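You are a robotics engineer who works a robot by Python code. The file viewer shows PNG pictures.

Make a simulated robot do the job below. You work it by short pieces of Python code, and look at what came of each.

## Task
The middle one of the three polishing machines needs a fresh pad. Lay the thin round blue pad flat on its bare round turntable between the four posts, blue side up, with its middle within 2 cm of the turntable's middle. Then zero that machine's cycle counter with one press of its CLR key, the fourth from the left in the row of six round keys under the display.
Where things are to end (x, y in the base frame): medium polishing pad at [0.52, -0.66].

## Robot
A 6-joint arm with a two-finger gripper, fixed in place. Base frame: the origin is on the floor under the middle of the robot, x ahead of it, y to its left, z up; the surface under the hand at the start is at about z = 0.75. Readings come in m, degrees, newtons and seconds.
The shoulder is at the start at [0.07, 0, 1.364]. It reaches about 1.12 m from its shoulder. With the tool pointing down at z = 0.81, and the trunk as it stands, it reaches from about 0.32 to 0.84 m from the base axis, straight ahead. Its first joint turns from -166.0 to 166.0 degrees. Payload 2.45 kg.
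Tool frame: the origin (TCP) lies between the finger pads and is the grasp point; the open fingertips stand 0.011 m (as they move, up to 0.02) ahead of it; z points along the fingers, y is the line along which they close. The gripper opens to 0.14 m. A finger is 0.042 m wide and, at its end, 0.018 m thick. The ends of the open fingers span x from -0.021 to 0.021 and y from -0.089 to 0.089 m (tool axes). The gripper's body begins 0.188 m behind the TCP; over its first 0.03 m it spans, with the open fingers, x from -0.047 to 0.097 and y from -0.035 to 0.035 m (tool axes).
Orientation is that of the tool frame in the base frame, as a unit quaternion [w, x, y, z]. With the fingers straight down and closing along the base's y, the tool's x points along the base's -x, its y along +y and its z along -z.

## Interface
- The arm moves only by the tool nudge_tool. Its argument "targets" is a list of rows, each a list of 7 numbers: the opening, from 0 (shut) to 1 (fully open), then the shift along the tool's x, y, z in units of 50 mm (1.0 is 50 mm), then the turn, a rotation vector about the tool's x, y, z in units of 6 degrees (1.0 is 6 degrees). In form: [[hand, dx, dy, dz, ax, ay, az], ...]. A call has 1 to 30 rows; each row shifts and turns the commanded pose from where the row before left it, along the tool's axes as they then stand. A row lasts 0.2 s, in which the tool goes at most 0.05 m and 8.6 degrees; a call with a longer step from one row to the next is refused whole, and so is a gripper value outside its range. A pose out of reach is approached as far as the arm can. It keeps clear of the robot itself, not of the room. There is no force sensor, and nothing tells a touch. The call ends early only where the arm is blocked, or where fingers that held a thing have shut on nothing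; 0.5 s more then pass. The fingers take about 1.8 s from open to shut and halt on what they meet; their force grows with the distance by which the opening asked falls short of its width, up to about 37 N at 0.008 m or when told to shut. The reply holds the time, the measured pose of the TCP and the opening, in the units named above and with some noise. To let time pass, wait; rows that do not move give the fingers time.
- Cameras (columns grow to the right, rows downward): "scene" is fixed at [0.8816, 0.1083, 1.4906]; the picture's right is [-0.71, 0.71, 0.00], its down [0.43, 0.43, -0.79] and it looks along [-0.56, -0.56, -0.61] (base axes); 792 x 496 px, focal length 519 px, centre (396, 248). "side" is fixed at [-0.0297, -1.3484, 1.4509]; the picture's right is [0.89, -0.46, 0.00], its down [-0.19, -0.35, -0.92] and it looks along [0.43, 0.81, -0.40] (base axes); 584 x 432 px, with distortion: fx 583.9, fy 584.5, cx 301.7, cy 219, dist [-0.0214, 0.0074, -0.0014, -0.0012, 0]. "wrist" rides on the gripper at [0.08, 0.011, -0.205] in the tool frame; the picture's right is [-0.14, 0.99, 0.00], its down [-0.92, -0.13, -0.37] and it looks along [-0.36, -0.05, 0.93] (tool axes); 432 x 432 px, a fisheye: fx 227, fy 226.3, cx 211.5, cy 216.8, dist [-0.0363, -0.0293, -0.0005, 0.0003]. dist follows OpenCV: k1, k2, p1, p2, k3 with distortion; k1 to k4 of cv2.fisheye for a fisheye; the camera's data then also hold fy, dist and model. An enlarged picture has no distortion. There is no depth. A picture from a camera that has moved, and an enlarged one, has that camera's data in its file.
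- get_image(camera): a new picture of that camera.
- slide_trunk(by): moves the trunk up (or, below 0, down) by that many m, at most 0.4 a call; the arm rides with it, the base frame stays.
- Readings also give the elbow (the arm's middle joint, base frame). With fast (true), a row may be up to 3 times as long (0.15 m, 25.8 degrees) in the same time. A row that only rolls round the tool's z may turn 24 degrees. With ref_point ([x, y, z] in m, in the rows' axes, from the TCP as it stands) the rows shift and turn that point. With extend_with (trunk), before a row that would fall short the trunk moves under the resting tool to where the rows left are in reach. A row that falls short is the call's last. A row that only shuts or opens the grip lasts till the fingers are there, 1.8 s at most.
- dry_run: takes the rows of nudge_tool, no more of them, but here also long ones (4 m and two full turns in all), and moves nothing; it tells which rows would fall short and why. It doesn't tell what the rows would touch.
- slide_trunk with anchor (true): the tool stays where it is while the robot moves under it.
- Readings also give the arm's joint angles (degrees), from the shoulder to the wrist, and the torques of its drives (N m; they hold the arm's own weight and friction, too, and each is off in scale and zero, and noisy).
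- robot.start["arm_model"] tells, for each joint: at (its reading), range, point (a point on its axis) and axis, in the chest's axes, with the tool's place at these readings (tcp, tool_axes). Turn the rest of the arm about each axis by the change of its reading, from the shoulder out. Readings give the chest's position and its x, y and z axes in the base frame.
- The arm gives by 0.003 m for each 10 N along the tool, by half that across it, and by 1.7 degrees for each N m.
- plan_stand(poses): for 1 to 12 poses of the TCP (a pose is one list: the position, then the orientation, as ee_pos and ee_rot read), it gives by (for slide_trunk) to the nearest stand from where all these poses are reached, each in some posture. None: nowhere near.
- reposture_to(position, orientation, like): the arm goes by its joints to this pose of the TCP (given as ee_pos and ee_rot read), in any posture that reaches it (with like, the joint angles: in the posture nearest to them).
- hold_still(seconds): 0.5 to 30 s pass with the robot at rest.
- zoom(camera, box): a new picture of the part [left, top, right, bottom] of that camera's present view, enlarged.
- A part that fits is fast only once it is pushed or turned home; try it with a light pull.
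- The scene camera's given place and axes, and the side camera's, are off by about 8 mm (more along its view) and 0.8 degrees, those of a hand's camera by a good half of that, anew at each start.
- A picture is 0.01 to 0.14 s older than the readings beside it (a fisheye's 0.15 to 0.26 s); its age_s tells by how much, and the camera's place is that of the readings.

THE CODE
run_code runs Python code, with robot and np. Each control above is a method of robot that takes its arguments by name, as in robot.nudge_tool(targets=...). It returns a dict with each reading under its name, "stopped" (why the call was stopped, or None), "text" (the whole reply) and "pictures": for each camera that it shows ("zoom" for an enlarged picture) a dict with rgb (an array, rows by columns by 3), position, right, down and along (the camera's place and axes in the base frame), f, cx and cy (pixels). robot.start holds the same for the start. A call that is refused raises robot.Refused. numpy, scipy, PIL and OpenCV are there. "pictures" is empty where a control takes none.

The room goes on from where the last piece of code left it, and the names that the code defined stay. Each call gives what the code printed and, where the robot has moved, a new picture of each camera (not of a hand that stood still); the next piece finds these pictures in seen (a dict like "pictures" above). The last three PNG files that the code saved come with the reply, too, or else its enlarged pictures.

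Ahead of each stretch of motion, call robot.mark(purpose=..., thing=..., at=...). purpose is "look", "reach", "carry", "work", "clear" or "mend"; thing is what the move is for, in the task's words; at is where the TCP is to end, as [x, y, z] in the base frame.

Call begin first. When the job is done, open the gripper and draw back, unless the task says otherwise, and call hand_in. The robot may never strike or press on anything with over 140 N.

Request:
begin()

```text
The code runs in /workdir/runs/start0.
time: 0.0
ee_pos: [0.3794, -0.4712, 1.2366]
ee_rot: [0.0, 0.0, 1.0, 0.0]
width: 0.1399
joint angles: [56.7, 25.5, 0.0, 95.9, 0.0, 58.6, -56.7]
joint torques: [1.41, -22.68, -0.11, -10.74, 0.09, -0.06, 0.07]
elbow: [0.1867, -0.1823, 1.7211]
trunk travel left (down, up): [-0.174, 0.056]
chest position: [0.0398, 0.0002, 1.3648]
chest axes: [[1.0, 0.0, 0.0], [0.0, 1.0, 0.0], [0.0, 0.0, 1.0]]
at 0 s; pictures: scene, wrist, side
```

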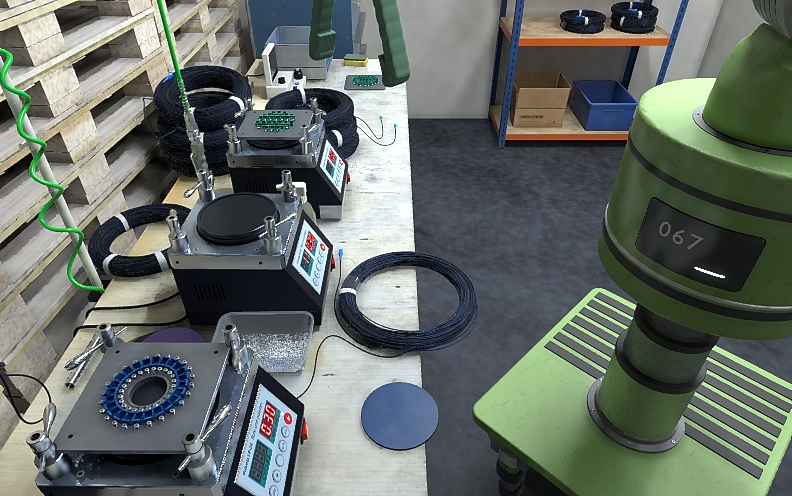

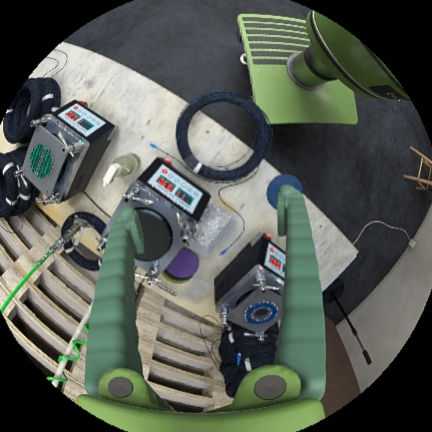

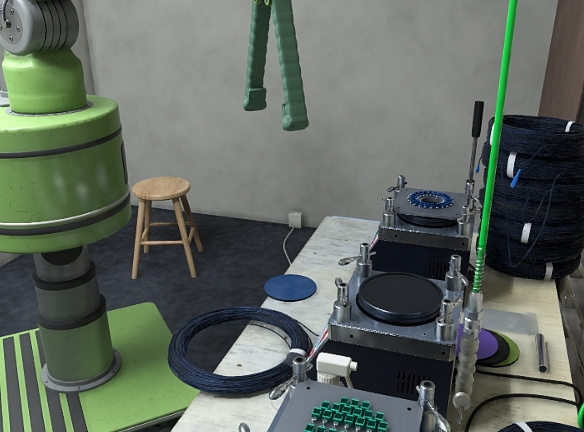

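```python
print(robot.start['text'])
print(robot.start['arm_model'])
for k,v in robot.start['pictures'].items():
    print(k,{a:b for a,b in v.items() if a!='rgb'})
from PIL import Image
def z(cam,box,name=None):
    r=robot.zoom(camera=cam,box=box)
    p=r['pictures']['zoom']
    if name: Image.fromarray(p['rgb']).save(name)
    print(name,p['rgb'].shape,{a:b for a,b in p.items() if a!='rgb'})
    return p
a1=z('scene',[340,360,472,470],'a1.png')
a2=z('side',[240,250,340,325],'a2.png')
a3=z('scene',[150,150,360,330],'a3.png')
```

```text
time: 0.0
ee_pos: [0.3794, -0.4712, 1.2366]
ee_rot: [0.0, 0.0, 1.0, 0.0]
width: 0.1399
joint angles: [56.7, 25.5, 0.0, 95.9, 0.0, 58.6, -56.7]
joint torques: [1.41, -22.68, -0.11, -10.74, 0.09, -0.06, 0.07]
elbow: [0.1867, -0.1823, 1.7211]
trunk travel left (down, up): [-0.174, 0.056]
chest position: [0.0398, 0.0002, 1.3648]
chest axes: [[1.0, 0.0, 0.0], [0.0, 1.0, 0.0], [0.0, 0.0, 1.0]]
{'at': [56.65, 25.51, 0.0, 95.92, 0.0, 58.56, -56.66], 'range': [[-164.0, 164.0], [-84.0, 118.0], [0.0, 0.0], [2.0, 147.0], [-164.0, 164.0], [-115.0, 115.0], [-172.0, 172.0]], 'point': [[0.03, 0.0, -0.175], [0.03, 0.0, 0.0], [0.0595, -0.0449, 0.1126], [0.1484, -0.1799, 0.3582], [0.2175, -0.2849, 0.3283], [0.3399, -0.471, 0.1921], [0.3399, -0.471, 0.1221]], 'axis': [[0.0, 0.0, -1.0], [0.8354, 0.5497, 0.0], [0.0, 0.0, 0.0], [0.8354, 0.5497, 0.0], [0.469, -0.7127, -0.5216], [0.8354, 0.5497, -0.0001], [-0.0001, 0.0, -1.0]], 'slides': [False, False, False, False, False, False, False], 'tcp': [0.3399, -0.471, -0.1279], 'tool_axes': [[-1.0, -0.0001, 0.0001], [-0.0001, 1.0, 0.0], [-0.0001, 0.0, -1.0]]}
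scene {'position': array([0.8816, 0.1083, 1.4906]), 'right': array([-0.7082,  0.706 ,  0.    ]), 'down': array([ 0.4332,  0.4346, -0.7896]), 'along': array([-0.5575, -0.5592, -0.6136]), 'f': 518.6, 'cx': 396.0, 'cy': 248.0, 'age_s': 0.097}
wrist {'position': array([ 0.2994, -0.4587,  1.44  ]), 'right': array([ 1.374e-01,  9.905e-01, -6.000e-04]), 'down': array([ 0.9206, -0.1276,  0.3692]), 'along': array([ 0.3656, -0.0513, -0.9293]), 'f': 227.0, 'cx': 211.5, 'cy': 216.8, 'fy': 226.3, 'dist': array([-0.0363, -0.0293, -0.0005,  0.0003]), 'model': 'fisheye', 'age_s': 0.198}
side {'position': array([-0.0297, -1.3484,  1.4509]), 'right': array([ 0.8859, -0.4639,  0.    ]), 'down': array([-0.1851, -0.3535, -0.9169]), 'along': array([ 0.4253,  0.8123, -0.3991]), 'f': 583.9, 'cx': 301.7, 'cy': 219.0, 'fy': 584.5, 'dist': array([-0.0214,  0.0074, -0.0014, -0.0012,  0.    ]), 'model': 'radial', 'age_s': 0.094}
a1.png (496, 792, 3) {'position': array([0.8816, 0.1083, 1.4906]), 'right': array([-0.7082,  0.706 ,  0.    ]), 'down': array([ 0.4332,  0.4346, -0.7896]), 'along': array([-0.5575, -0.5592, -0.6136]), 'f': 2338.6, 'cx': 350.9, 'cy': -505.0, 'age_s': 0.097}
a2.png (436, 584, 3) {'position': array([-0.0297, -1.3484,  1.4509]), 'right': array([ 0.8859, -0.4639,  0.    ]), 'down': array([-0.1851, -0.3535, -0.9169]), 'along': array([ 0.4253,  0.8123, -0.3991]), 'f': 3394.1, 'cx': 359.7, 'cy': -180.4, 'age_s': 0.094}
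a3.png (496, 792, 3) {'position': array([0.8816, 0.1083, 1.4906]), 'right': array([-0.7082,  0.706 ,  0.    ]), 'down': array([ 0.4332,  0.4346, -0.7896]), 'along': array([-0.5575, -0.5592, -0.6136]), 'f': 1429.2, 'cx': 784.5, 'cy': 270.0, 'age_s': 0.097}
at 0 s; pictures: a1.png, a2.png, a3.png
```

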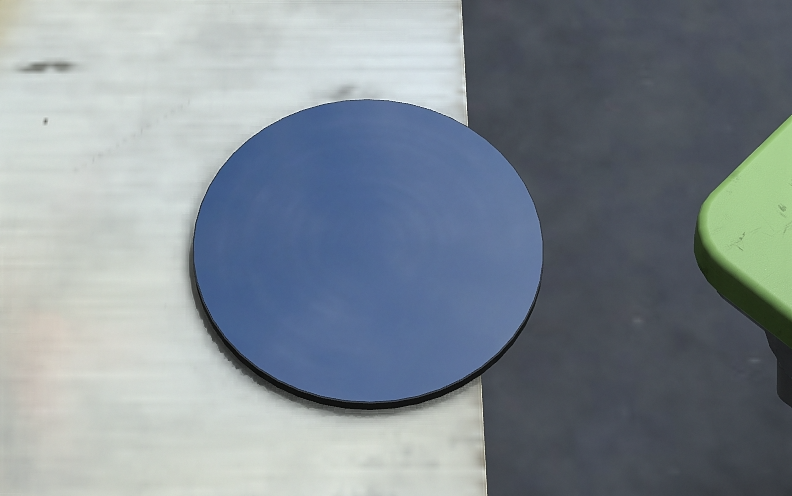

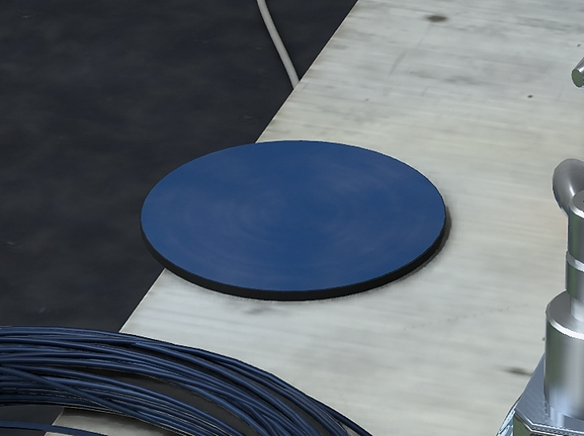

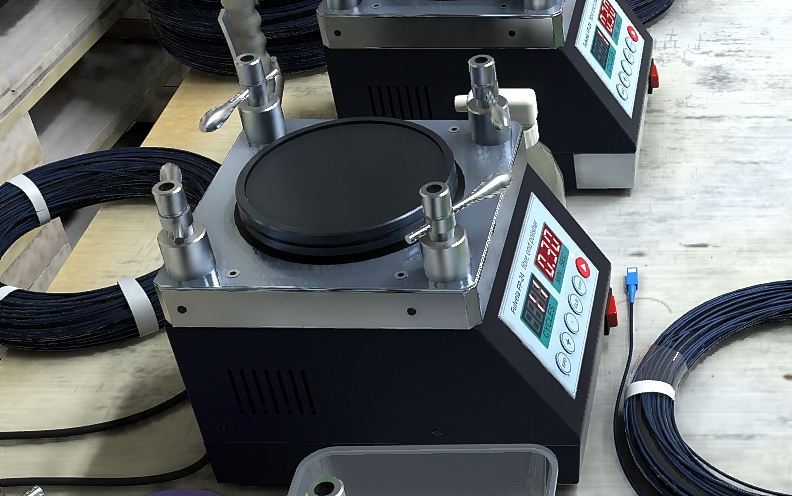

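```python
b1=z('scene',[280,210,350,300],'b1.png')
b2=z('side',[315,230,485,360],'b2.png')
b3=z('scene',[160,160,310,280],'b3.png')
```

```text
b1.png (496, 792, 3) {'position': array([0.8816, 0.1083, 1.4906]), 'right': array([-0.7082,  0.706 ,  0.    ]), 'down': array([ 0.4332,  0.4346, -0.7896]), 'along': array([-0.5575, -0.5592, -0.6136]), 'f': 2858.3, 'cx': 842.4, 'cy': 209.4, 'age_s': 0.097}
b2.png (436, 584, 3) {'position': array([-0.0297, -1.3484,  1.4509]), 'right': array([ 0.8859, -0.4639,  0.    ]), 'down': array([-0.1851, -0.3535, -0.9169]), 'along': array([ 0.4253,  0.8123, -0.3991]), 'f': 1950.1, 'cx': -38.0, 'cy': -36.7, 'age_s': 0.094}
b3.png (496, 792, 3) {'position': array([0.8816, 0.1083, 1.4906]), 'right': array([-0.7082,  0.706 ,  0.    ]), 'down': array([ 0.4332,  0.4346, -0.7896]), 'along': array([-0.5575, -0.5592, -0.6136]), 'f': 2143.7, 'cx': 1061.5, 'cy': 363.7, 'age_s': 0.097}
at 0 s; pictures: b1.png, b2.png, b3.png
```

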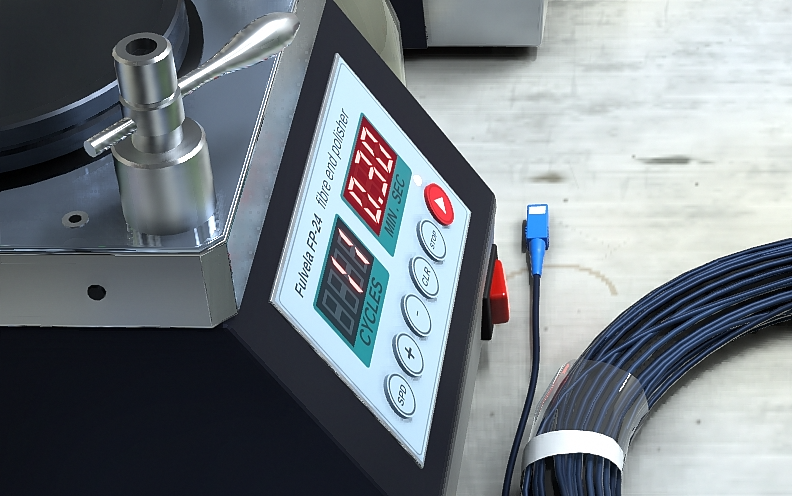

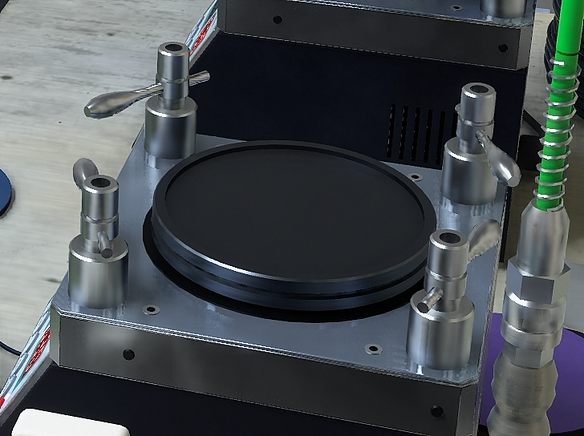

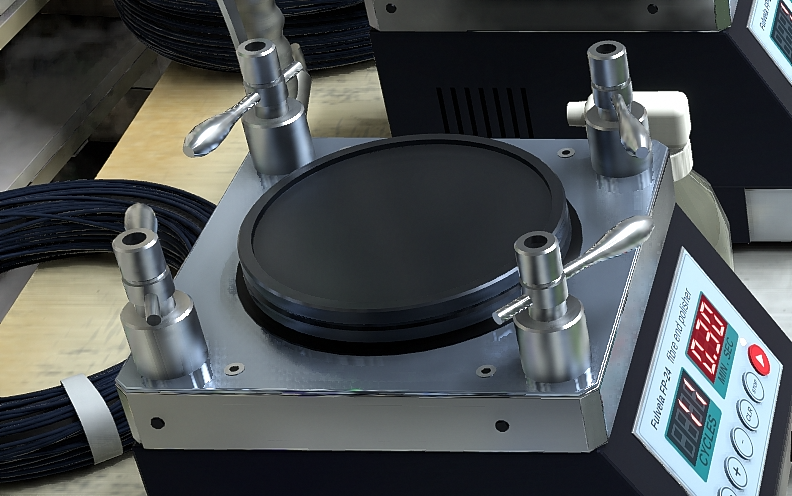

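```python
c1=z('wrist',[140,150,220,230],'c1.png')
c2=z('wrist',[100,170,220,290],'c2.png')
c3=z('wrist',[245,150,325,230],'c3.png')
```

```text
c1.png (432, 432, 3) {'position': array([ 0.2994, -0.4587,  1.44  ]), 'right': array([ 1.374e-01,  9.905e-01, -6.000e-04]), 'down': array([ 0.9206, -0.1276,  0.3692]), 'along': array([ 0.3656, -0.0513, -0.9293]), 'f': 1141.8, 'cx': 387.1, 'cy': 362.9, 'age_s': 0.198}
c2.png (432, 432, 3) {'position': array([ 0.2994, -0.4587,  1.44  ]), 'right': array([ 1.374e-01,  9.905e-01, -6.000e-04]), 'down': array([ 0.9206, -0.1276,  0.3692]), 'along': array([ 0.3656, -0.0513, -0.9293]), 'f': 710.3, 'cx': 404.3, 'cy': 165.5, 'age_s': 0.198}
c3.png (432, 432, 3) {'position': array([ 0.2994, -0.4587,  1.44  ]), 'right': array([ 1.374e-01,  9.905e-01, -6.000e-04]), 'down': array([ 0.9206, -0.1276,  0.3692]), 'along': array([ 0.3656, -0.0513, -0.9293]), 'f': 1010.1, 'cx': -150.8, 'cy': 355.2, 'age_s': 0.198}
at 0 s; pictures: c1.png, c2.png, c3.png
```

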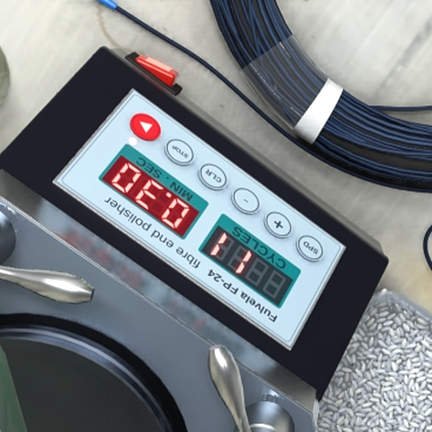

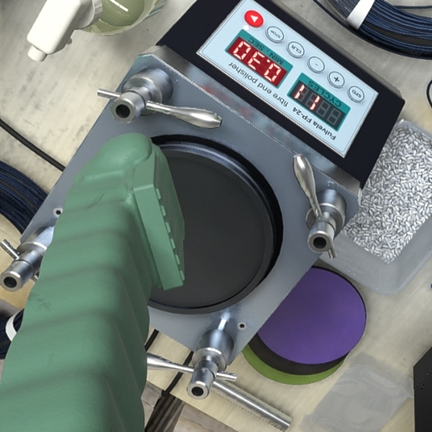

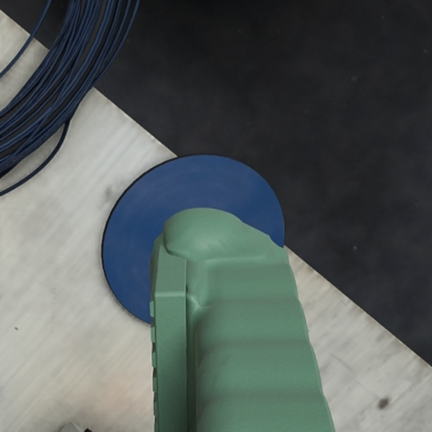

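```python
import cv2
from scipy.spatial.transform import Rotation as Rot
from scipy.optimize import least_squares
np.set_printoptions(precision=4,suppress=True,linewidth=150)
def ray(p,uv):
    d=p['right']*(uv[0]-p['cx'])/p['f']+p['down']*(uv[1]-p['cy'])/p['f']+p['along']
    return np.array(p['position']),d/np.linalg.norm(d)
def tri(obs):
    A=np.zeros((3,3));b=np.zeros(3)
    rs=[ray(p,uv) for p,uv in obs]
    for o,d in rs:
        M=np.eye(3)-np.outer(d,d);A+=M;b+=M@o
    X=np.linalg.solve(A,b)
    return X,[round(float(np.linalg.norm(np.cross(X-o,d))),4) for o,d in rs]
def onz(p,uv,zz):
    o,d=ray(p,uv);return o+d*(zz-o[2])/d[2]
OBS={
'Pa':[(b3,(257,46)),(b2,(450,238)),(c2,(12,281))],
'Pb':[(b3,(606,48)),(b2,(100,182)),(c2,(123,111))],
'Pc':[(b3,(537,241)),(b2,(173,47)),(c2,(319,242))],
'Pd':[(b3,(134,238)),(b2,(477,89)),(c2,(199,390))],
'SPD':[(b1,(402,395)),(c1,(310,246))],
'plus':[(b1,(410,354)),(c1,(278,224))],
'minus':[(b1,(418,314)),(c1,(246,200))],
'CLR':[(b1,(426,277)),(c1,(213,176))],
'STOP':[(b1,(433,240)),(c1,(179,151))],
'play':[(b1,(440,204)),(c1,(145,127))],
'TL':[(b1,(271,301)),(c1,(290,349))],
'TR':[(b1,(338,53)),(c1,(53,181))],
'BR':[(b1,(471,210)),(c1,(133,88))],
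'BL':[(b1,(422,467)),(c1,(348,246))],
'pad':[(a1,(368,250)),(a2,(293,215))],
}
for k,o in OBS.items(): print(k,*tri(o))
```

```text
Pa [ 0.5231 -0.7799  0.9895] [0.0045, 0.007, 0.0039]
Pb [ 0.4084 -0.6642  0.9892] [0.004, 0.0063, 0.0044]
Pc [ 0.5218 -0.5536  0.9886] [0.0039, 0.0068, 0.005]
Pd [ 0.6368 -0.6692  0.9891] [0.0056, 0.0084, 0.0043]
SPD [ 0.4647 -0.5253  0.8316] [0.0006, 0.0006]
plus [ 0.4497 -0.5403  0.8321] [0.0003, 0.0003]
minus [ 0.4342 -0.5553  0.8324] [0.0005, 0.0005]
CLR [ 0.4188 -0.5704  0.8319] [0.0003, 0.0003]
STOP [ 0.4032 -0.5859  0.8316] [0.0004, 0.0004]
play [ 0.388 -0.601  0.832] [0.0002, 0.0002]
TL [ 0.5023 -0.5383  0.8882] [0.0005, 0.0005]
TR [ 0.3996 -0.6383  0.8882] [0.0005, 0.0005]
BR [ 0.3694 -0.607   0.8155] [0.0006, 0.0006]
BL [ 0.4724 -0.5061  0.8152] [0.001, 0.001]
pad [ 0.5149 -0.2498  0.7383] [0.0005, 0.0005]
at 0 s; pictures: none, as the robot has not moved
```

```python
d1=z('side',[200,0,360,140],'d1.png')
d2=z('scene',[290,0,440,100],'d2.png')
d3=z('side',[350,262,450,335],'d3.png')
```

```text
d1.png (436, 584, 3) {'position': array([-0.0297, -1.3484,  1.4509]), 'right': array([ 0.8859, -0.4639,  0.    ]), 'down': array([-0.1851, -0.3535, -0.9169]), 'along': array([ 0.4253,  0.8123, -0.3991]), 'f': 1817.5, 'cx': 359.2, 'cy': 681.9, 'age_s': 0.094}
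d2.png (496, 792, 3) {'position': array([0.8816, 0.1083, 1.4906]), 'right': array([-0.7082,  0.706 ,  0.    ]), 'down': array([ 0.4332,  0.4346, -0.7896]), 'along': array([-0.5575, -0.5592, -0.6136]), 'f': 2572.5, 'cx': 549.8, 'cy': 1230.1, 'age_s': 0.097}
d3.png (436, 584, 3) {'position': array([-0.0297, -1.3484,  1.4509]), 'right': array([ 0.8859, -0.4639,  0.    ]), 'down': array([-0.1851, -0.3535, -0.9169]), 'along': array([ 0.4253,  0.8123, -0.3991]), 'f': 3390.5, 'cx': -280.7, 'cy': -244.5, 'age_s': 0.094}
at 0 s; pictures: d1.png, d2.png, d3.png
```

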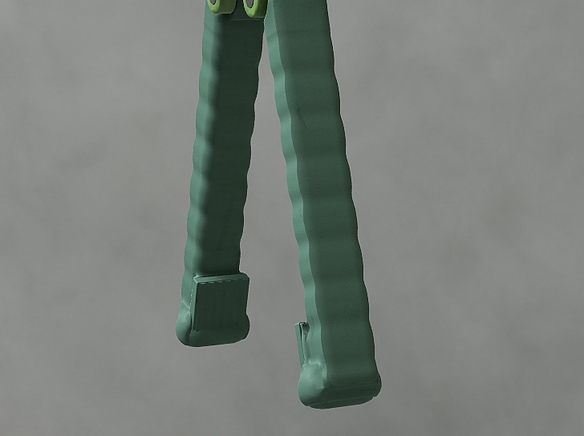

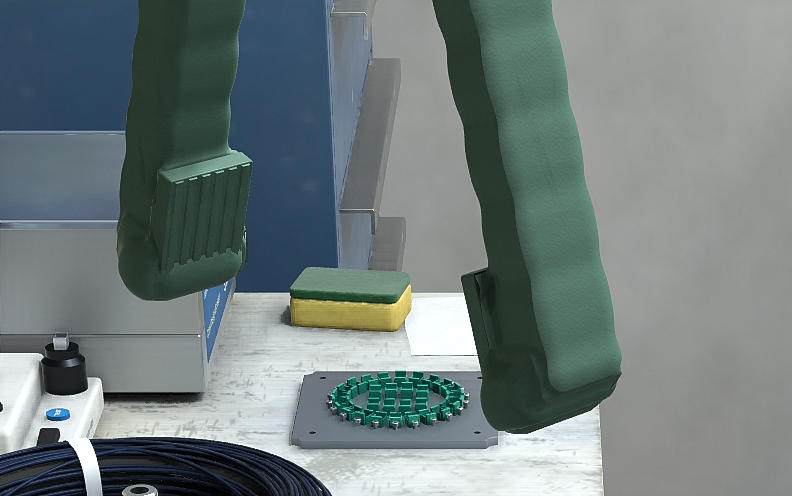

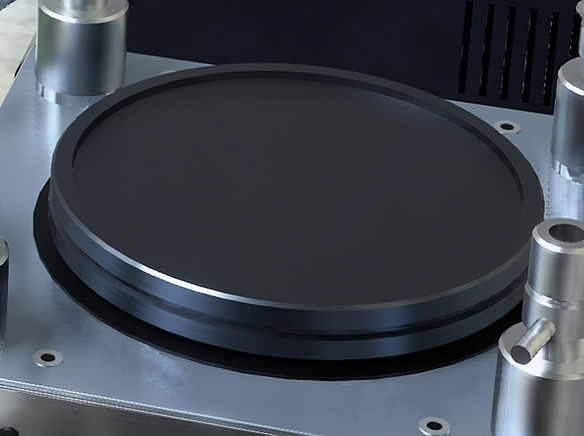

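```python
d4=z('scene',[172,178,304,260],'d4.png')
d5=z('scene',[100,40,420,260],'d5.png')
d6=z('wrist',[70,130,350,410],'d6.png')
```

```text
d4.png (496, 792, 3) {'position': array([0.8816, 0.1083, 1.4906]), 'right': array([-0.7082,  0.706 ,  0.    ]), 'down': array([ 0.4332,  0.4346, -0.7896]), 'along': array([-0.5575, -0.5592, -0.6136]), 'f': 3111.9, 'cx': 1344.0, 'cy': 422.0, 'age_s': 0.097}
d5.png (496, 792, 3) {'position': array([0.8816, 0.1083, 1.4906]), 'right': array([-0.7082,  0.706 ,  0.    ]), 'down': array([ 0.4332,  0.4346, -0.7896]), 'along': array([-0.5575, -0.5592, -0.6136]), 'f': 1169.3, 'cx': 702.6, 'cy': 468.9, 'age_s': 0.097}
d6.png (432, 432, 3) {'position': array([ 0.2994, -0.4587,  1.44  ]), 'right': array([ 0.1374,  0.9905, -0.0006]), 'down': array([ 0.9206, -0.1276,  0.3692]), 'along': array([ 0.3656, -0.0513, -0.9293]), 'f': 100.7, 'cx': 215.8, 'cy': 215.8, 'age_s': 0.198}
at 0 s; pictures: d4.png, d5.png, d6.png
```

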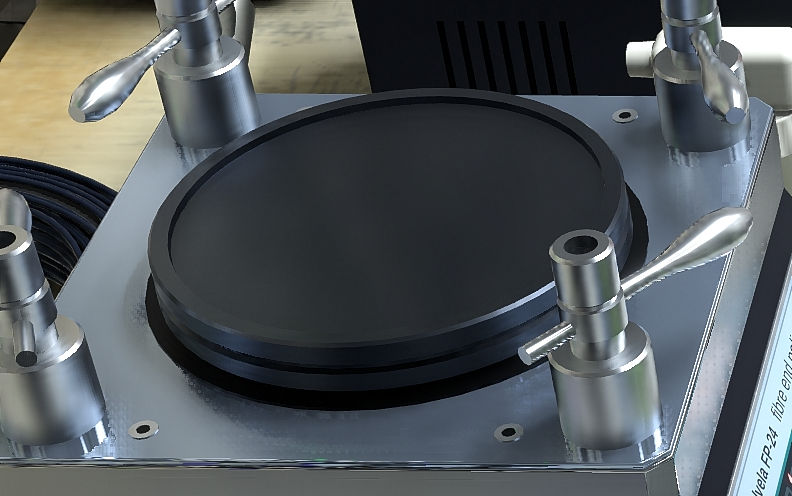

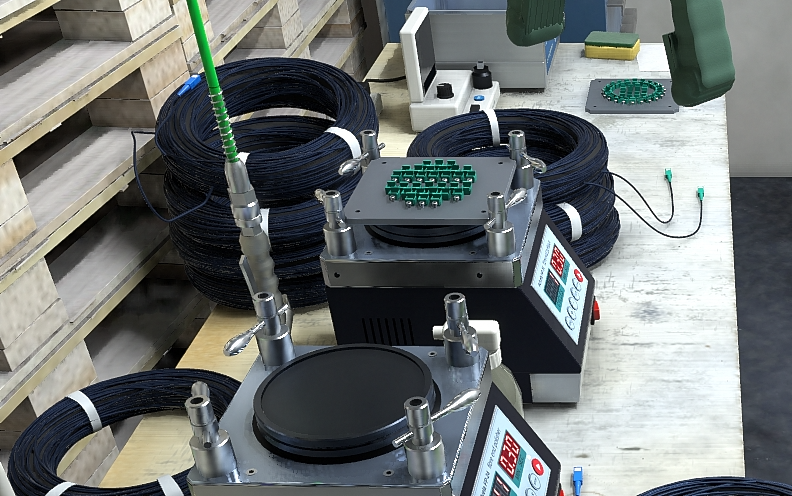

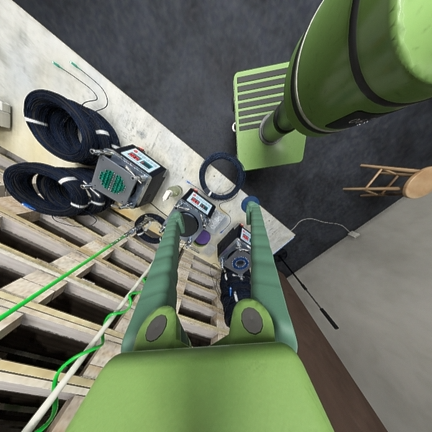

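```python
e1=z('scene',[10,300,320,496],'e1.png')
e2=z('side',[365,160,495,260],'e2.png')
e3=z('wrist',[205,230,325,350],'e3.png')
```

```text
e1.png (496, 792, 3) {'position': array([0.8816, 0.1083, 1.4906]), 'right': array([-0.7082,  0.706 ,  0.    ]), 'down': array([ 0.4332,  0.4346, -0.7896]), 'along': array([-0.5575, -0.5592, -0.6136]), 'f': 1312.5, 'cx': 980.6, 'cy': -131.6, 'age_s': 0.097}
e2.png (436, 584, 3) {'position': array([-0.0297, -1.3484,  1.4509]), 'right': array([ 0.8859, -0.4639,  0.    ]), 'down': array([-0.1851, -0.3535, -0.9169]), 'along': array([ 0.4253,  0.8123, -0.3991]), 'f': 2542.0, 'cx': -268.4, 'cy': 256.8, 'age_s': 0.094}
e3.png (432, 432, 3) {'position': array([ 0.2994, -0.4587,  1.44  ]), 'right': array([ 0.1374,  0.9905, -0.0006]), 'down': array([ 0.9206, -0.1276,  0.3692]), 'along': array([ 0.3656, -0.0513, -0.9293]), 'f': 594.1, 'cx': 27.4, 'cy': -34.9, 'age_s': 0.198}
at 0 s; pictures: e1.png, e2.png, e3.png
```

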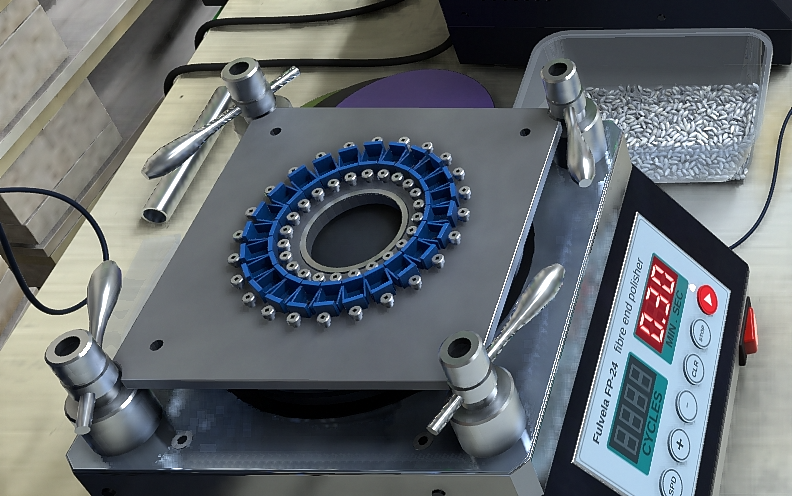

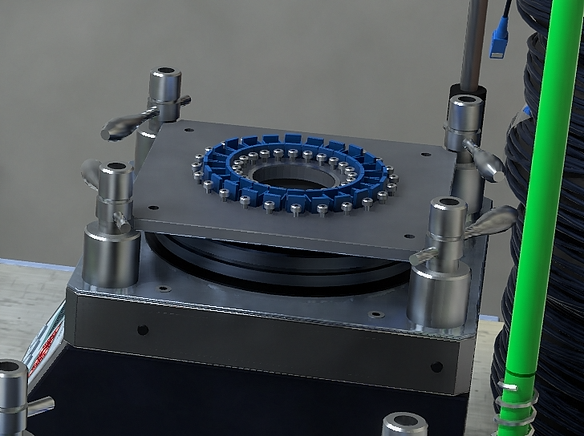

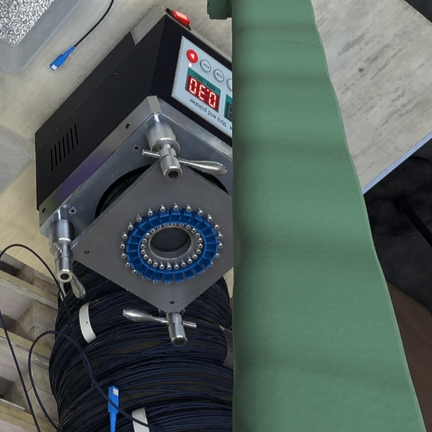

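```python
f1=z('scene',[210,85,360,195],'f1.png')
f2=z('side',[225,330,455,432],'f2.png')
f3=z('wrist',[15,95,130,210],'f3.png')
```

```text
f1.png (496, 792, 3) {'position': array([0.8816, 0.1083, 1.4906]), 'right': array([-0.7082,  0.706 ,  0.    ]), 'down': array([ 0.4332,  0.4346, -0.7896]), 'along': array([-0.5575, -0.5592, -0.6136]), 'f': 2338.6, 'cx': 896.5, 'cy': 735.0, 'age_s': 0.097}
f2.png (436, 584, 3) {'position': array([-0.0297, -1.3484,  1.4509]), 'right': array([ 0.8859, -0.4639,  0.    ]), 'down': array([-0.1851, -0.3535, -0.9169]), 'along': array([ 0.4253,  0.8123, -0.3991]), 'f': 1474.6, 'cx': 194.1, 'cy': -138.0, 'age_s': 0.094}
f3.png (432, 432, 3) {'position': array([ 0.2994, -0.4587,  1.44  ]), 'right': array([ 0.1374,  0.9905, -0.0006]), 'down': array([ 0.9206, -0.1276,  0.3692]), 'along': array([ 0.3656, -0.0513, -0.9293]), 'f': 204.5, 'cx': 438.3, 'cy': 438.3, 'age_s': 0.198}
at 0 s; pictures: f1.png, f2.png, f3.png
```

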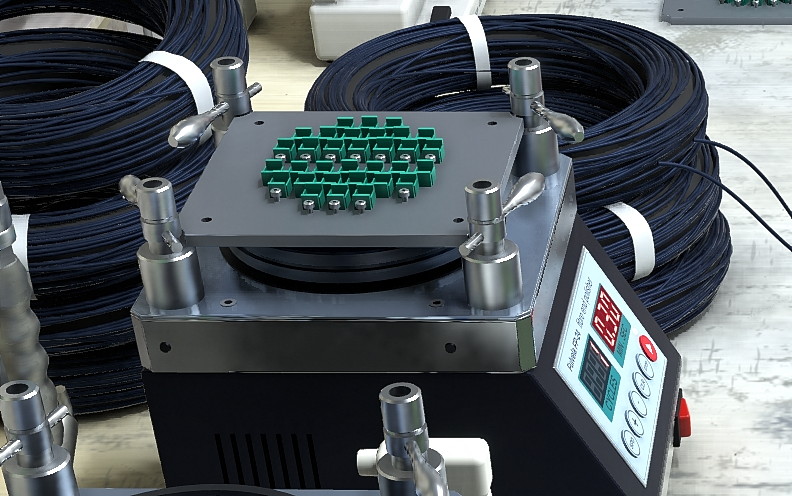

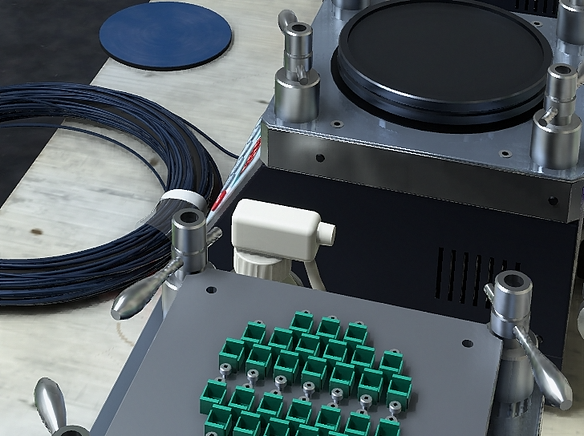

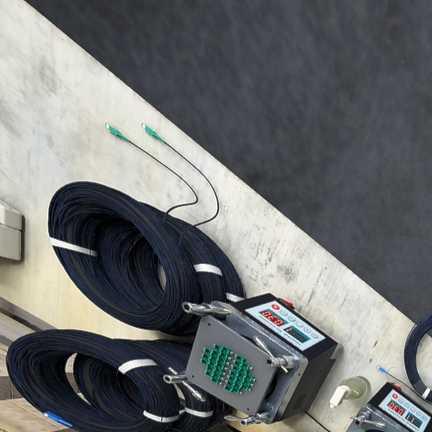

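```python
def q2R(q): return Rot.from_quat([q[1],q[2],q[3],q[0]]).as_matrix()
def R2q(R):
    q=Rot.from_matrix(R).as_quat(); return [q[3],q[0],q[1],q[2]]
R0=q2R(robot.start['ee_rot']);P0=np.array(robot.start['ee_pos'])
def camname(p):
    if np.allclose(p['position'],[0.8816,0.1083,1.4906],atol=1e-3): return 0
    if np.allclose(p['position'],[-0.0297,-1.3484,1.4509],atol=1e-3): return 1
    return 2
def corr(p,C):
    c=C[camname(p)]
    M=np.array([p['right'],p['down'],p['along']]).T
    U,_,Vt=np.linalg.svd(M);M=U@Vt
    M2=M@Rot.from_rotvec(c[3:]).as_matrix()
    q=dict(p);q['position']=np.array(p['position'])+M@c[:3]
    q['right'],q['down'],q['along']=M2.T
    q['raw']=p
    return q
def proj(p,X):
    d=np.atleast_2d(X)-p['position']
    zz=d@p['along']
    return np.squeeze(np.stack([d@p['right']/zz*p['f']+p['cx'],d@p['down']/zz*p['f']+p['cy']],-1))
OBS.update({
'Na':[(e1,(239,68)),(e2,(449,202)),(e3,(65,277))],
'Nb':[(e1,(558,69)),(e2,(116,166)),(e3,(172,174))],
'Nc':[(e1,(459,348)),(e2,(165,70))],
'Nd':[(e1,(67,346)),(e2,(467,99)),(e3,(179,341))],
'Nha':[(e1,(275,132)),(e2,(410,236)),(e3,(87,252))],
'Nhb':[(e1,(525,132)),(e2,(153,207))],
'Nhd':[(e1,(156,345)),(e2,(426,154)),(e3,(171,302))],
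'Fc':[(f1,(482,185)),(f2,(188,216))],
'Fd':[(f1,(152,183)),(f2,(513,280))],
'Fhc':[(f1,(458,220)),(f2,(211,290))],
'Fhd':[(f1,(207,219)),(f2,(467,343))],
'sb':[(d4,(625,115)),(d3,(48,358))],
'sd':[(d4,(143,429)),(d3,(507,127)),(c2,(242,326))],
'Nplay':[(e1,(707,299)),(e3,(192,56))],
})
keys=list(OBS)
posts=['Pa','Pb','Pc','Pd','Na','Nb','Nc','Nd','Fc','Fd']
# finger pad top corners: (sx,sy) signs in base frame
FO=[(d1,(197,281),-1,1),(d1,(248,279),1,1),(d2,(172,183),1,-1),(d2,(251,163),-1,-1),(d2,(462,276),1,1)]
FO=FO[:4]
def unpack(x):
    C=x[:18].reshape(3,6);X=dict(zip(keys,x[18:18+3*len(keys)].reshape(-1,3)));return C,X,x[18+3*len(keys):]
def res(x):
    C,X,e=unpack(x);r=[]
    for i,s in enumerate([1,1,0.55]):
        r+=list(C[i,:3]/(s*np.array([.005,.005,.008])))+list(C[i,3:]/(s*np.radians(0.5)))
    cache={}
    def cc(p):
        if id(p) not in cache: cache[id(p)]=corr(p,C)
        return cache[id(p)]
    for k in keys:
        for p,uv in OBS[k]:
            r+=list((proj(cc(p),X[k])-uv)/(1.0 if k!='pad' else 4))
    for k in posts: r.append((X[k][2]-e[0])/0.0005)
    for p,uv,sx,sy in FO:
        r+=list((proj(cc(p),P0+np.array([sx*e[1],sy*e[2],e[3]]))-uv)/2)
    r.append((e[2]-0.064)/0.004)
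    for k in ['plus','minus','CLR','STOP','play']: r.append((X[k][2]-X['SPD'][2])/0.0005)
    return np.array(r)
x0=np.concatenate([np.zeros(18)]+[tri(OBS[k])[0] for k in keys]+[[0.99,0.016,0.064,0.02]])
s=least_squares(res,x0,x_scale=0.01,loss='soft_l1')
C,X,e=unpack(s.x)
print(s.cost,e);print(C[:,:3],np.degrees(C[:,3:]))
cov=np.linalg.inv(s.jac.T@s.jac);sd=np.sqrt(np.diag(cov));_,SD,_=unpack(sd)
for k in keys: print(k,X[k],SD[k],[np.round(proj(corr(p,C),X[k])-uv,1) for p,uv in OBS[k]])
```

```text
11.51641682975059 [0.9953 0.0153 0.0636 0.0278]
[[-0.0003  0.0022  0.0047]
 [ 0.0058 -0.0014 -0.0002]
 [ 0.0019 -0.0012 -0.0026]] [[ 0.1732  0.2351  0.0777]
 [ 0.6223 -0.1908 -0.0141]
 [ 0.0921 -0.0132  0.1573]]
Pa [ 0.5219 -0.7749  0.9951] [0.0021 0.0028 0.0039] [array([-0.7,  0. ]), array([-1.3, -0. ]), array([-0.4,  0.4])]
Pb [ 0.4087 -0.6586  0.9954] [0.0016 0.0023 0.0039] [array([ 0.2, -0. ]), array([0. , 0.2]), array([0. , 0.3])]
Pc [ 0.5216 -0.5486  0.9953] [0.0018 0.0022 0.0039] [array([-0.4, -0.2]), array([-0.3,  0.3]), array([ 0.4, -0. ])]
Pd [ 0.6353 -0.6648  0.9953] [0.0024 0.0026 0.0039] [array([1.4, 0.4]), array([ 1.1, -0.4]), array([-0.5,  0.4])]
SPD [ 0.4616 -0.5225  0.8333] [0.0017 0.0024 0.0045] [array([ 0.2, -0.2]), array([-0.1,  0.5])]
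plus [ 0.4464 -0.5376  0.8334] [0.0016 0.0024 0.0046] [array([-0.2,  0.1]), array([ 0.1, -0.4])]
minus [ 0.4308 -0.5526  0.8335] [0.0016 0.0024 0.0046] [array([-0. ,  0.3]), array([-0.2, -0.2])]
CLR [ 0.4155 -0.5676  0.8333] [0.0016 0.0024 0.0046] [array([-0.3, -0.1]), array([ 0.3, -0.3])]
STOP [ 0.3999 -0.5829  0.8332] [0.0016 0.0024 0.0046] [array([-0.1, -0.3]), array([ 0.3, -0. ])]
play [ 0.3846 -0.598   0.8333] [0.0016 0.0024 0.0046] [array([-0.4, -0.1]), array([ 0.4, -0.5])]
TL [ 0.4991 -0.5356  0.8895] [0.0017 0.0023 0.0043] [array([-0.1, -0. ]), array([ 0.1, -0.1])]
TR [ 0.3961 -0.6355  0.8893] [0.0016 0.0024 0.0044] [array([-0.2, -0.1]), array([ 0.2, -0.2])]
BR [ 0.366  -0.6041  0.8169] [0.0016 0.0025 0.0047] [array([0.3, 0.1]), array([-0.2,  0.3])]
BL [ 0.4696 -0.5035  0.8171] [0.0018 0.0025 0.0047] [array([0.8, 0.1]), array([-0.8,  1.6])]
pad [ 0.519  -0.2428  0.7531] [0.0025 0.0032 0.0052] [array([-0.4,  0.1]), array([-0.5, -0.1])]
Na [ 0.815  -0.4913  0.9954] [0.0033 0.0027 0.0039] [array([-0.1,  0.2]), array([ 0. , -0.3]), array([-0.4, -1.1])]
Nb [ 0.7003 -0.3759  0.9952] [0.0027 0.0026 0.0039] [array([-0.1, -0.2]), array([ 0.1, -0. ]), array([ 0.4, -0.2])]
Nc [ 0.8129 -0.2646  0.9953] [0.0034 0.0031 0.004 ] [array([0.4, 0. ]), array([ 0.5, -0.1])]
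Nd [ 0.9274 -0.3806  0.9954] [0.004  0.0031 0.004 ] [array([0.1, 0.1]), array([-0.1,  0.2]), array([-0.2,  0.3])]
Nha [ 0.816  -0.4661  0.9679] [0.0033 0.0027 0.004 ] [array([-0.3,  0. ]), array([-0.3,  0. ]), array([-0.2, -0. ])]
Nhb [ 0.7256 -0.3753  0.9681] [0.0028 0.0026 0.004 ] [array([0., 0.]), array([ 0., -0.])]
Nhd [ 0.9023 -0.3808  0.968 ] [0.0039 0.003  0.0041] [array([-0. , -0.1]), array([0.1, 0.2]), array([0.6, 0.1])]
Fc [ 0.2586 -0.7991  0.9952] [0.0019 0.0029 0.0039] [array([ 0.6, -0.2]), array([ 0.6, -0. ])]
Fd [ 0.3728 -0.9153  0.9954] [0.0022 0.0034 0.004 ] [array([0.7, 0.1]), array([ 0.6, -0. ])]
Fhc [ 0.2579 -0.825   0.9676] [0.002  0.003  0.0041] [array([ 0.3, -0.1]), array([0.3, 0. ])]
Fhd [ 0.3476 -0.9155  0.9678] [0.0022 0.0034 0.0041] [array([-0.1, -0. ]), array([-0.1,  0. ])]
sb [ 0.4237 -0.6839  0.9342] [0.0017 0.0024 0.0041] [array([-0.5,  0. ]), array([-0.4,  0. ])]
sd [ 0.6208 -0.6401  0.9343] [0.0023 0.0025 0.0041] [array([-0.3, -0.1]), array([-0.1,  0. ]), array([ 0.3, -0.6])]
Nplay [ 0.676  -0.3153  0.8341] [0.0027 0.003  0.0046] [array([0., 0.]), array([-0.1,  0.1])]
at 0 s; pictures: none, as the robot has not moved
```

```python
def cc(p): return corr(p,C)
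def bluecontour(p):
    im=p['rgb'].astype(int)
    hsv=cv2.cvtColor(cv2.GaussianBlur(p['rgb'],(3,3),0),cv2.COLOR_RGB2HSV)
    m=((im[...,2]-im[...,0]>30)&(im[...,2]>60)).astype(np.uint8)
    m=cv2.morphologyEx(m,cv2.MORPH_OPEN,np.ones((5,5)))
    cs,_=cv2.findContours(m,cv2.RETR_EXTERNAL,cv2.CHAIN_APPROX_NONE)
    return max(cs,key=cv2.contourArea)[:,0,:].astype(float)
def fitcirc(obs,x0):
    def r(x):
        o=[]
        for p,pts in obs:
            for uv in pts: o.append(np.linalg.norm(onz(p,uv,x[2])[:2]-x[:2])-x[3])
        return np.array(o)*1000
    s=least_squares(r,x0,loss='soft_l1',f_scale=0.3);return s.x,np.std(s.fun)
padfit=fitcirc([(cc(a1),bluecontour(a1)[::8]),(cc(a2),bluecontour(a2)[::8])],[0.52,-0.243,0.755,0.063]);print('pad',padfit)
zt=padfit[0][2]-0.005
E=[onz(cc(a1),uv,zt) for uv in [(462,0),(467,120),(481,380),(486,495)]]+[onz(cc(a2),uv,zt) for uv in [(358,0),(256,142),(164,269),(119,331)]]
u=np.array([1,-1,0])/2**.5; v=np.array([1,1,0])/2**.5
pc=padfit[0][:3]
for q in E: print(q,(q-pc)@u,(q-pc)@v)
print('tt outer',fitcirc([(cc(d4),[(149,245),(430,88),(624,178),(320,344),(200,316),(500,315),(250,129),(560,108)]),(cc(d3),[(51,165),(270,62),(544,205),(330,311),(160,278),(470,285),(450,100),(130,87)])],[0.52,-0.66,0.955,0.07]))
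print('tt inner',fitcirc([(cc(d4),[(168,245),(430,96),(604,180),(260,135)]),(cc(d3),[(73,165),(270,70),(523,200),(440,107)])],[0.52,-0.66,0.955,0.07]))
TT=np.mean([X[k] for k in ['Pa','Pb','Pc','Pd']],0);print(TT)
U=(X['Pa']+X['Pd']-X['Pb']-X['Pc']);U[2]=0;U/=np.linalg.norm(U);V=np.cross([0,0,1],U);print(U,V,np.degrees(np.arctan2(U[1],U[0])))
def loc(q): return np.array([(q-TT)@U,(q-TT)@V,q[2]])
for k in ['Pa','Pb','Pc','Pd','CLR','TL','TR','BL','BR']: print(k,loc(X[k]))
h1=tri([(cc(b3),(651,224)),(cc(b2),(86,111)),(cc(c2),(298,155))]);print('handle c tip',loc(h1[0]),h1[1])
h2=tri([(cc(b3),(642,152)),(cc(b2),(83,162)),(cc(c2),(220,122))]);print('handle b tip',loc(h2[0]),h2[1])
h3=tri([(cc(b3),(187,151)),(cc(b2),(499,226))]);print('handle ? tip',loc(h3[0]),h3[1])
for uv in [(598,390),(668,150),(125,391),(583,395)]: print('plate',loc(onz(cc(b3),uv,0.934)))
```

```text
pad (array([ 0.5178, -0.2443,  0.7555,  0.0628]), np.float64(0.295111028126768))
[ 0.4082 -0.2985  0.7505] -0.03908235835888668 -0.11582782969700076
[ 0.45   -0.2574  0.7505] -0.03864075597312737 -0.0571754486810291
[ 0.527  -0.18    0.7505] -0.03891276328363973 0.051961232418579334
[ 0.5568 -0.1507  0.7505] -0.038622073910092654 0.09378147969533145
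[ 0.6394 -0.07    0.7505] -0.0372585646101266 0.2092204632500025
[ 0.5354 -0.1743  0.7505] -0.03702809003657994 0.06190403906202724
[ 0.4553 -0.2542  0.7505] -0.03715044046735584 -0.05113600891132199
[ 0.42   -0.2893  0.7505] -0.03723674285418877 -0.10097237678344538
tt outer (array([ 0.5219, -0.6622,  0.9537,  0.0709]), np.float64(0.7575188943238399))
tt inner (array([ 0.5224, -0.6619,  0.9544,  0.0648]), np.float64(0.19518164157805826))
[ 0.5219 -0.6617  0.9953]
[ 0.6984 -0.7157  0.    ] [ 0.7157  0.6984 -0.    ] -45.70141094520772
Pa [ 0.081  -0.079   0.9951]
Pb [-0.0813 -0.0788  0.9954]
Pc [-0.0812  0.0788  0.9953]
Pd [0.0814 0.079  0.9953]
CLR [-0.1417 -0.0104  0.8333]
TL [-0.1062  0.0718  0.8895]
TR [-0.1066 -0.0717  0.8893]
BL [-0.1498  0.0731  0.8171]
BR [-0.1501 -0.0713  0.8169]
handle c tip [-0.1173  0.0322  0.9729] [0.0004, 0.0004, 0.0004]
handle b tip [-0.1042 -0.0243  0.9735] [0.0003, 0.0007, 0.0006]
handle ? tip [ 0.1007 -0.0228  0.9732] [0.0007, 0.0007]
plate [-0.1015  0.0983  0.934 ]
plate [-0.1016 -0.0886  0.934 ]
plate [0.0941 0.1012 0.934 ]
plate [-0.0959  0.1016  0.934 ]
at 0 s; pictures: none, as the robot has not moved
```

```python
AM=robot.start['arm_model']
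def fk(q,chest=np.array([0.0398,0.0002,1.3648]),full=False):
    R=np.eye(3);t=np.zeros(3);pts=[]
    for i in range(7):
        a=np.array(AM['axis'][i]);p=np.array(AM['point'][i])
        pts.append(R@p+t+chest)
        if np.linalg.norm(a)<.5: continue
        Ri=Rot.from_rotvec(a/np.linalg.norm(a)*np.radians(q[i]-AM['at'][i])).as_matrix()
        t=R@(p-Ri@p)+t;R=R@Ri
    P=R@np.array(AM['tcp'])+t+chest;RR=R@np.array(AM['tool_axes']).T
    return (P,RR,np.array(pts)) if full else (P,RR)
def ik(P,R,q0,chest=np.array([0.0398,0.0002,1.3648])):
    idx=[0,1,3,4,5,6]
    def r(x):
        q=np.zeros(7);q[idx]=x;p,RR=fk(q,chest)
        return np.r_[(p-P)*5,Rot.from_matrix(RR.T@R).as_rotvec()]
    s=least_squares(r,np.array(q0,float)[idx]);q=np.zeros(7);q[idx]=s.x;return q,np.abs(s.fun).max()
Z=np.array([0,0,1.])
def side_R(uu,tilt,sgn=-1):
    t=np.radians(tilt);zz=uu*np.cos(t)-Z*np.sin(t);xx=sgn*np.cross(Z,uu);return np.array([xx,np.cross(zz,xx),zz]).T
print([k for k in robot.start])
q0=robot.start['joint angles'] if 'joint angles' in robot.start else robot.start['joint_angles']
padc=np.array([0.5178,-0.2443,0.753])
for sg in (-1,1):
  for nm,P,R in [('grasp',padc-u*0.063,side_R(u,0,sg)),('pre',padc-u*0.11,side_R(u,0,sg)),('lift',padc-u*0.063+Z*0.15,side_R(u,10,sg)),('lift2',padc-u*0.063+Z*0.3,side_R(u,20,sg)),('place',TT*[1,1,0]-U*0.06+Z*0.98,side_R(U,15,sg))]:
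    q,err=ik(P,R,[10,80,0,100,-40,-90,0]);print(sg,nm,np.round(q,1),round(err,4),fk(q,full=True)[2][[3,5]].round(3).tolist())
    print('   ',robot.plan_stand(poses=[list(P)+R2q(R)])['text'])
```

```text
['stopped', 'text', 'time', 'ee_pos', 'ee_rot', 'width', 'joint angles', 'joint torques', 'elbow', 'trunk travel left (down, up)', 'chest position', 'chest axes', 'pictures', 'arm_model']
-1 grasp [  -8.4  122.4    0.    86.6   57.  -106.8  -66. ] 0.0 [[0.396, 0.049, 1.108], [0.247, 0.026, 0.753]]
    by: -0.1
-1 pre [ -22.5  123.7    0.    88.    70.6 -101.6  -60.2] 0.0 [[0.369, 0.124, 1.101], [0.214, 0.06, 0.753]]
    by: -0.1
-1 lift [  -7.2   97.3    0.   124.3   54.  -105.8  -56.9] 0.0 [[0.474, 0.051, 1.272], [0.25, 0.023, 0.959]]
    by: None
-1 lift2 [ -3.8  67.4   0.  151.2  45.4 -96.8 -61.8] 0.0 [[0.469, 0.027, 1.487], [0.261, 0.013, 1.162]]
    by: None
-1 place [ 64.   73.1   0.  107.9 -18.2 -76.  -90.3] 0.0 [[0.25, -0.368, 1.447], [0.264, -0.398, 1.063]]
    by: 0.0
1 grasp [  -8.5  122.4    0.    86.6   57.  -106.8  114. ] 0.0 [[0.396, 0.049, 1.108], [0.247, 0.027, 0.753]]
    by: -0.1
1 pre [ -22.5  123.7    0.    88.    70.6 -101.6  119.8] 0.0 [[0.369, 0.124, 1.101], [0.214, 0.06, 0.753]]
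    by: -0.1
1 lift [  -7.2   97.3    0.   124.3   54.  -105.8  123.1] 0.0 [[0.474, 0.051, 1.272], [0.25, 0.023, 0.959]]
    by: None
1 lift2 [ -3.8  67.4   0.  151.2  45.4 -96.8 118.2] 0.0 [[0.468, 0.027, 1.487], [0.261, 0.013, 1.162]]
    by: None
1 place [ 64.   73.1   0.  108.  -18.2 -76.   89.7] 0.0 [[0.25, -0.368, 1.447], [0.264, -0.398, 1.063]]
    by: 0.0
at 0 s; pictures: scene, wrist, side
```

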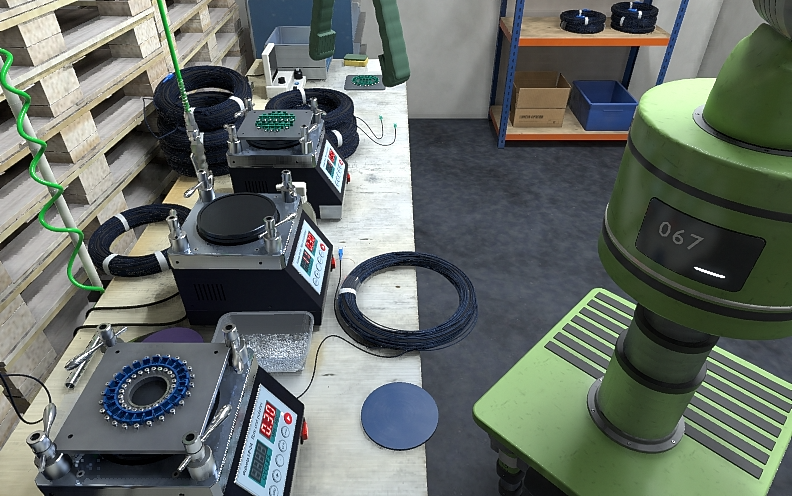

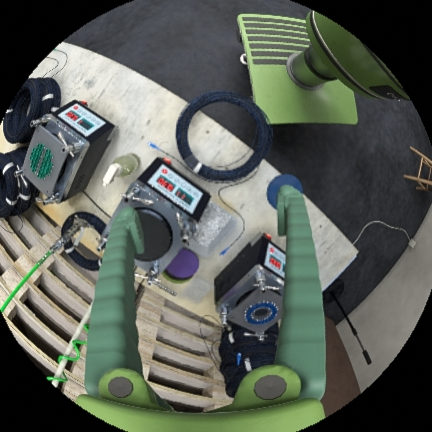

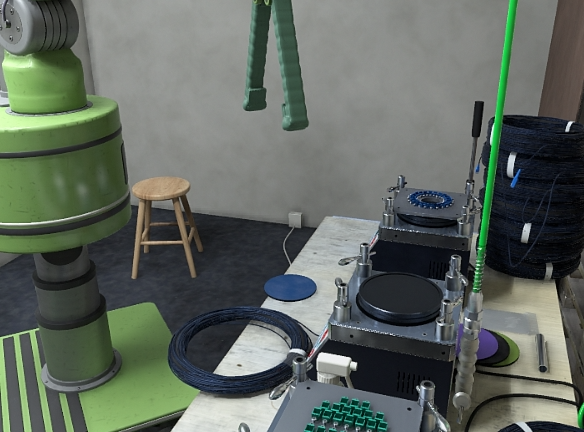

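```python
S0=cc(robot.start['pictures']['scene']);D0=cc(robot.start['pictures']['side'])
def closest_axis(p,uv,c=(0,0)):
    o,d=ray(p,uv);t=-((o[:2]-c)@d[:2])/(d[:2]@d[:2]);q=o+t*d;return round(np.linalg.norm(q[:2]-c),3),round(q[2],3)
for c in [(0,0),(0.04,0),(0.07,0)]:
    print(c,[closest_axis(S0,uv,np.array(c)) for uv in [(598,248),(638,103),(616,350)]],[closest_axis(D0,uv,np.array(c)) for uv in [(131,215),(121,120),(95,272),(33,275)]])
for dz in (-0.05,-0.07,-0.1):
    ch=np.array([0.0398,0.0002,1.3648+dz])
    for back in (0.063,0.085,0.10):
        q,err=ik(padc-u*back,side_R(u,0),[10,80,0,100,40,-90,-60],ch);print(dz,back,q.round(1))
def ps(P,R): return robot.plan_stand(poses=[list(P)+R2q(R)])['text']
for tilt in (0,15,30,45):
    for h in (0.0,0.04,0.08,0.14):
        print(tilt,h,[ps(padc+u*uu+v*vv+Z*h,side_R(u,tilt)) for uu,vv in [(-0.10,0),(-0.06,0),(0,0),(-0.10,0.06)]])
```

```text
(0, 0) [(np.float64(0.18), np.float64(0.885)), (np.float64(0.185), np.float64(1.171)), (np.float64(0.086), np.float64(0.635))] [(np.float64(0.208), np.float64(0.925)), (np.float64(0.211), np.float64(1.152)), (np.float64(0.109), np.float64(0.786)), (np.float64(0.026), np.float64(0.806))]
(0.04, 0) [(np.float64(0.167), np.float64(0.912)), (np.float64(0.172), np.float64(1.184)), (np.float64(0.078), np.float64(0.673))] [(np.float64(0.168), np.float64(0.923)), (np.float64(0.172), np.float64(1.151)), (np.float64(0.069), np.float64(0.784)), (np.float64(0.066), np.float64(0.806))]
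(0.07, 0) [(np.float64(0.158), np.float64(0.931)), (np.float64(0.163), np.float64(1.195)), (np.float64(0.071), np.float64(0.701))] [(np.float64(0.139), np.float64(0.921)), (np.float64(0.142), np.float64(1.15)), (np.float64(0.039), np.float64(0.782)), (np.float64(0.096), np.float64(0.806))]
-0.05 0.063 [  -8.4  116.1    0.    97.2   58.2 -109.1  -62.2]
-0.05 0.085 [ -14.5  116.8    0.    97.9   64.2 -106.8  -59.1]
-0.05 0.1 [ -19.2  117.3    0.    98.3   68.5 -104.7  -57.1]
-0.07 0.063 [  -8.4  113.6    0.   101.1   58.6 -109.9  -60.9]
-0.07 0.085 [ -14.5  114.5    0.   101.8   64.6 -107.5  -57.6]
-0.07 0.1 [ -19.2  115.     0.   102.3   68.9 -105.3  -55.6]
-0.1 0.063 [  -8.4  110.1    0.   106.7   59.3 -110.9  -59. ]
-0.1 0.085 [ -14.5  110.9    0.   107.5   65.2 -108.4  -55.6]
-0.1 0.1 [ -19.2  111.5    0.   107.9   69.5 -106.1  -53.6]
0 0.0 ['by: -0.1', 'by: -0.1', 'by: -0.1', 'by: -0.1']
0 0.04 ['by: 0.0', 'by: 0.0', 'by: 0.0', 'by: 0.0']
0 0.08 ['by: 0.0', 'by: 0.0', 'by: 0.0', 'by: 0.0']
0 0.14 ['by: None', 'by: 0.0', 'by: 0.0', 'by: 0.0']
15 0.0 ['by: 0.0', 'by: 0.0', 'by: 0.0', 'by: 0.0']
15 0.04 ['by: 0.0', 'by: 0.0', 'by: 0.0', 'by: 0.0']
15 0.08 ['by: None', 'by: 0.0', 'by: 0.0', 'by: 0.0']
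15 0.14 ['by: None', 'by: 0.0', 'by: 0.0', 'by: 0.0']
30 0.0 ['by: 0.0', 'by: 0.0', 'by: 0.0', 'by: 0.0']
30 0.04 ['by: None', 'by: 0.0', 'by: 0.0', 'by: 0.0']
30 0.08 ['by: None', 'by: 0.0', 'by: 0.0', 'by: 0.0']
30 0.14 ['by: None', 'by: 0.0', 'by: 0.0', 'by: 0.0']
45 0.0 ['by: 0.0', 'by: 0.0', 'by: 0.0', 'by: 0.0']
45 0.04 ['by: 0.0', 'by: 0.0', 'by: 0.0', 'by: 0.0']
45 0.08 ['by: 0.0', 'by: 0.0', 'by: 0.0', 'by: 0.0']
45 0.14 ['by: 0.0', 'by: 0.0', 'by: 0.0', 'by: 0.0']
at 0 s; pictures: scene, wrist, side
```

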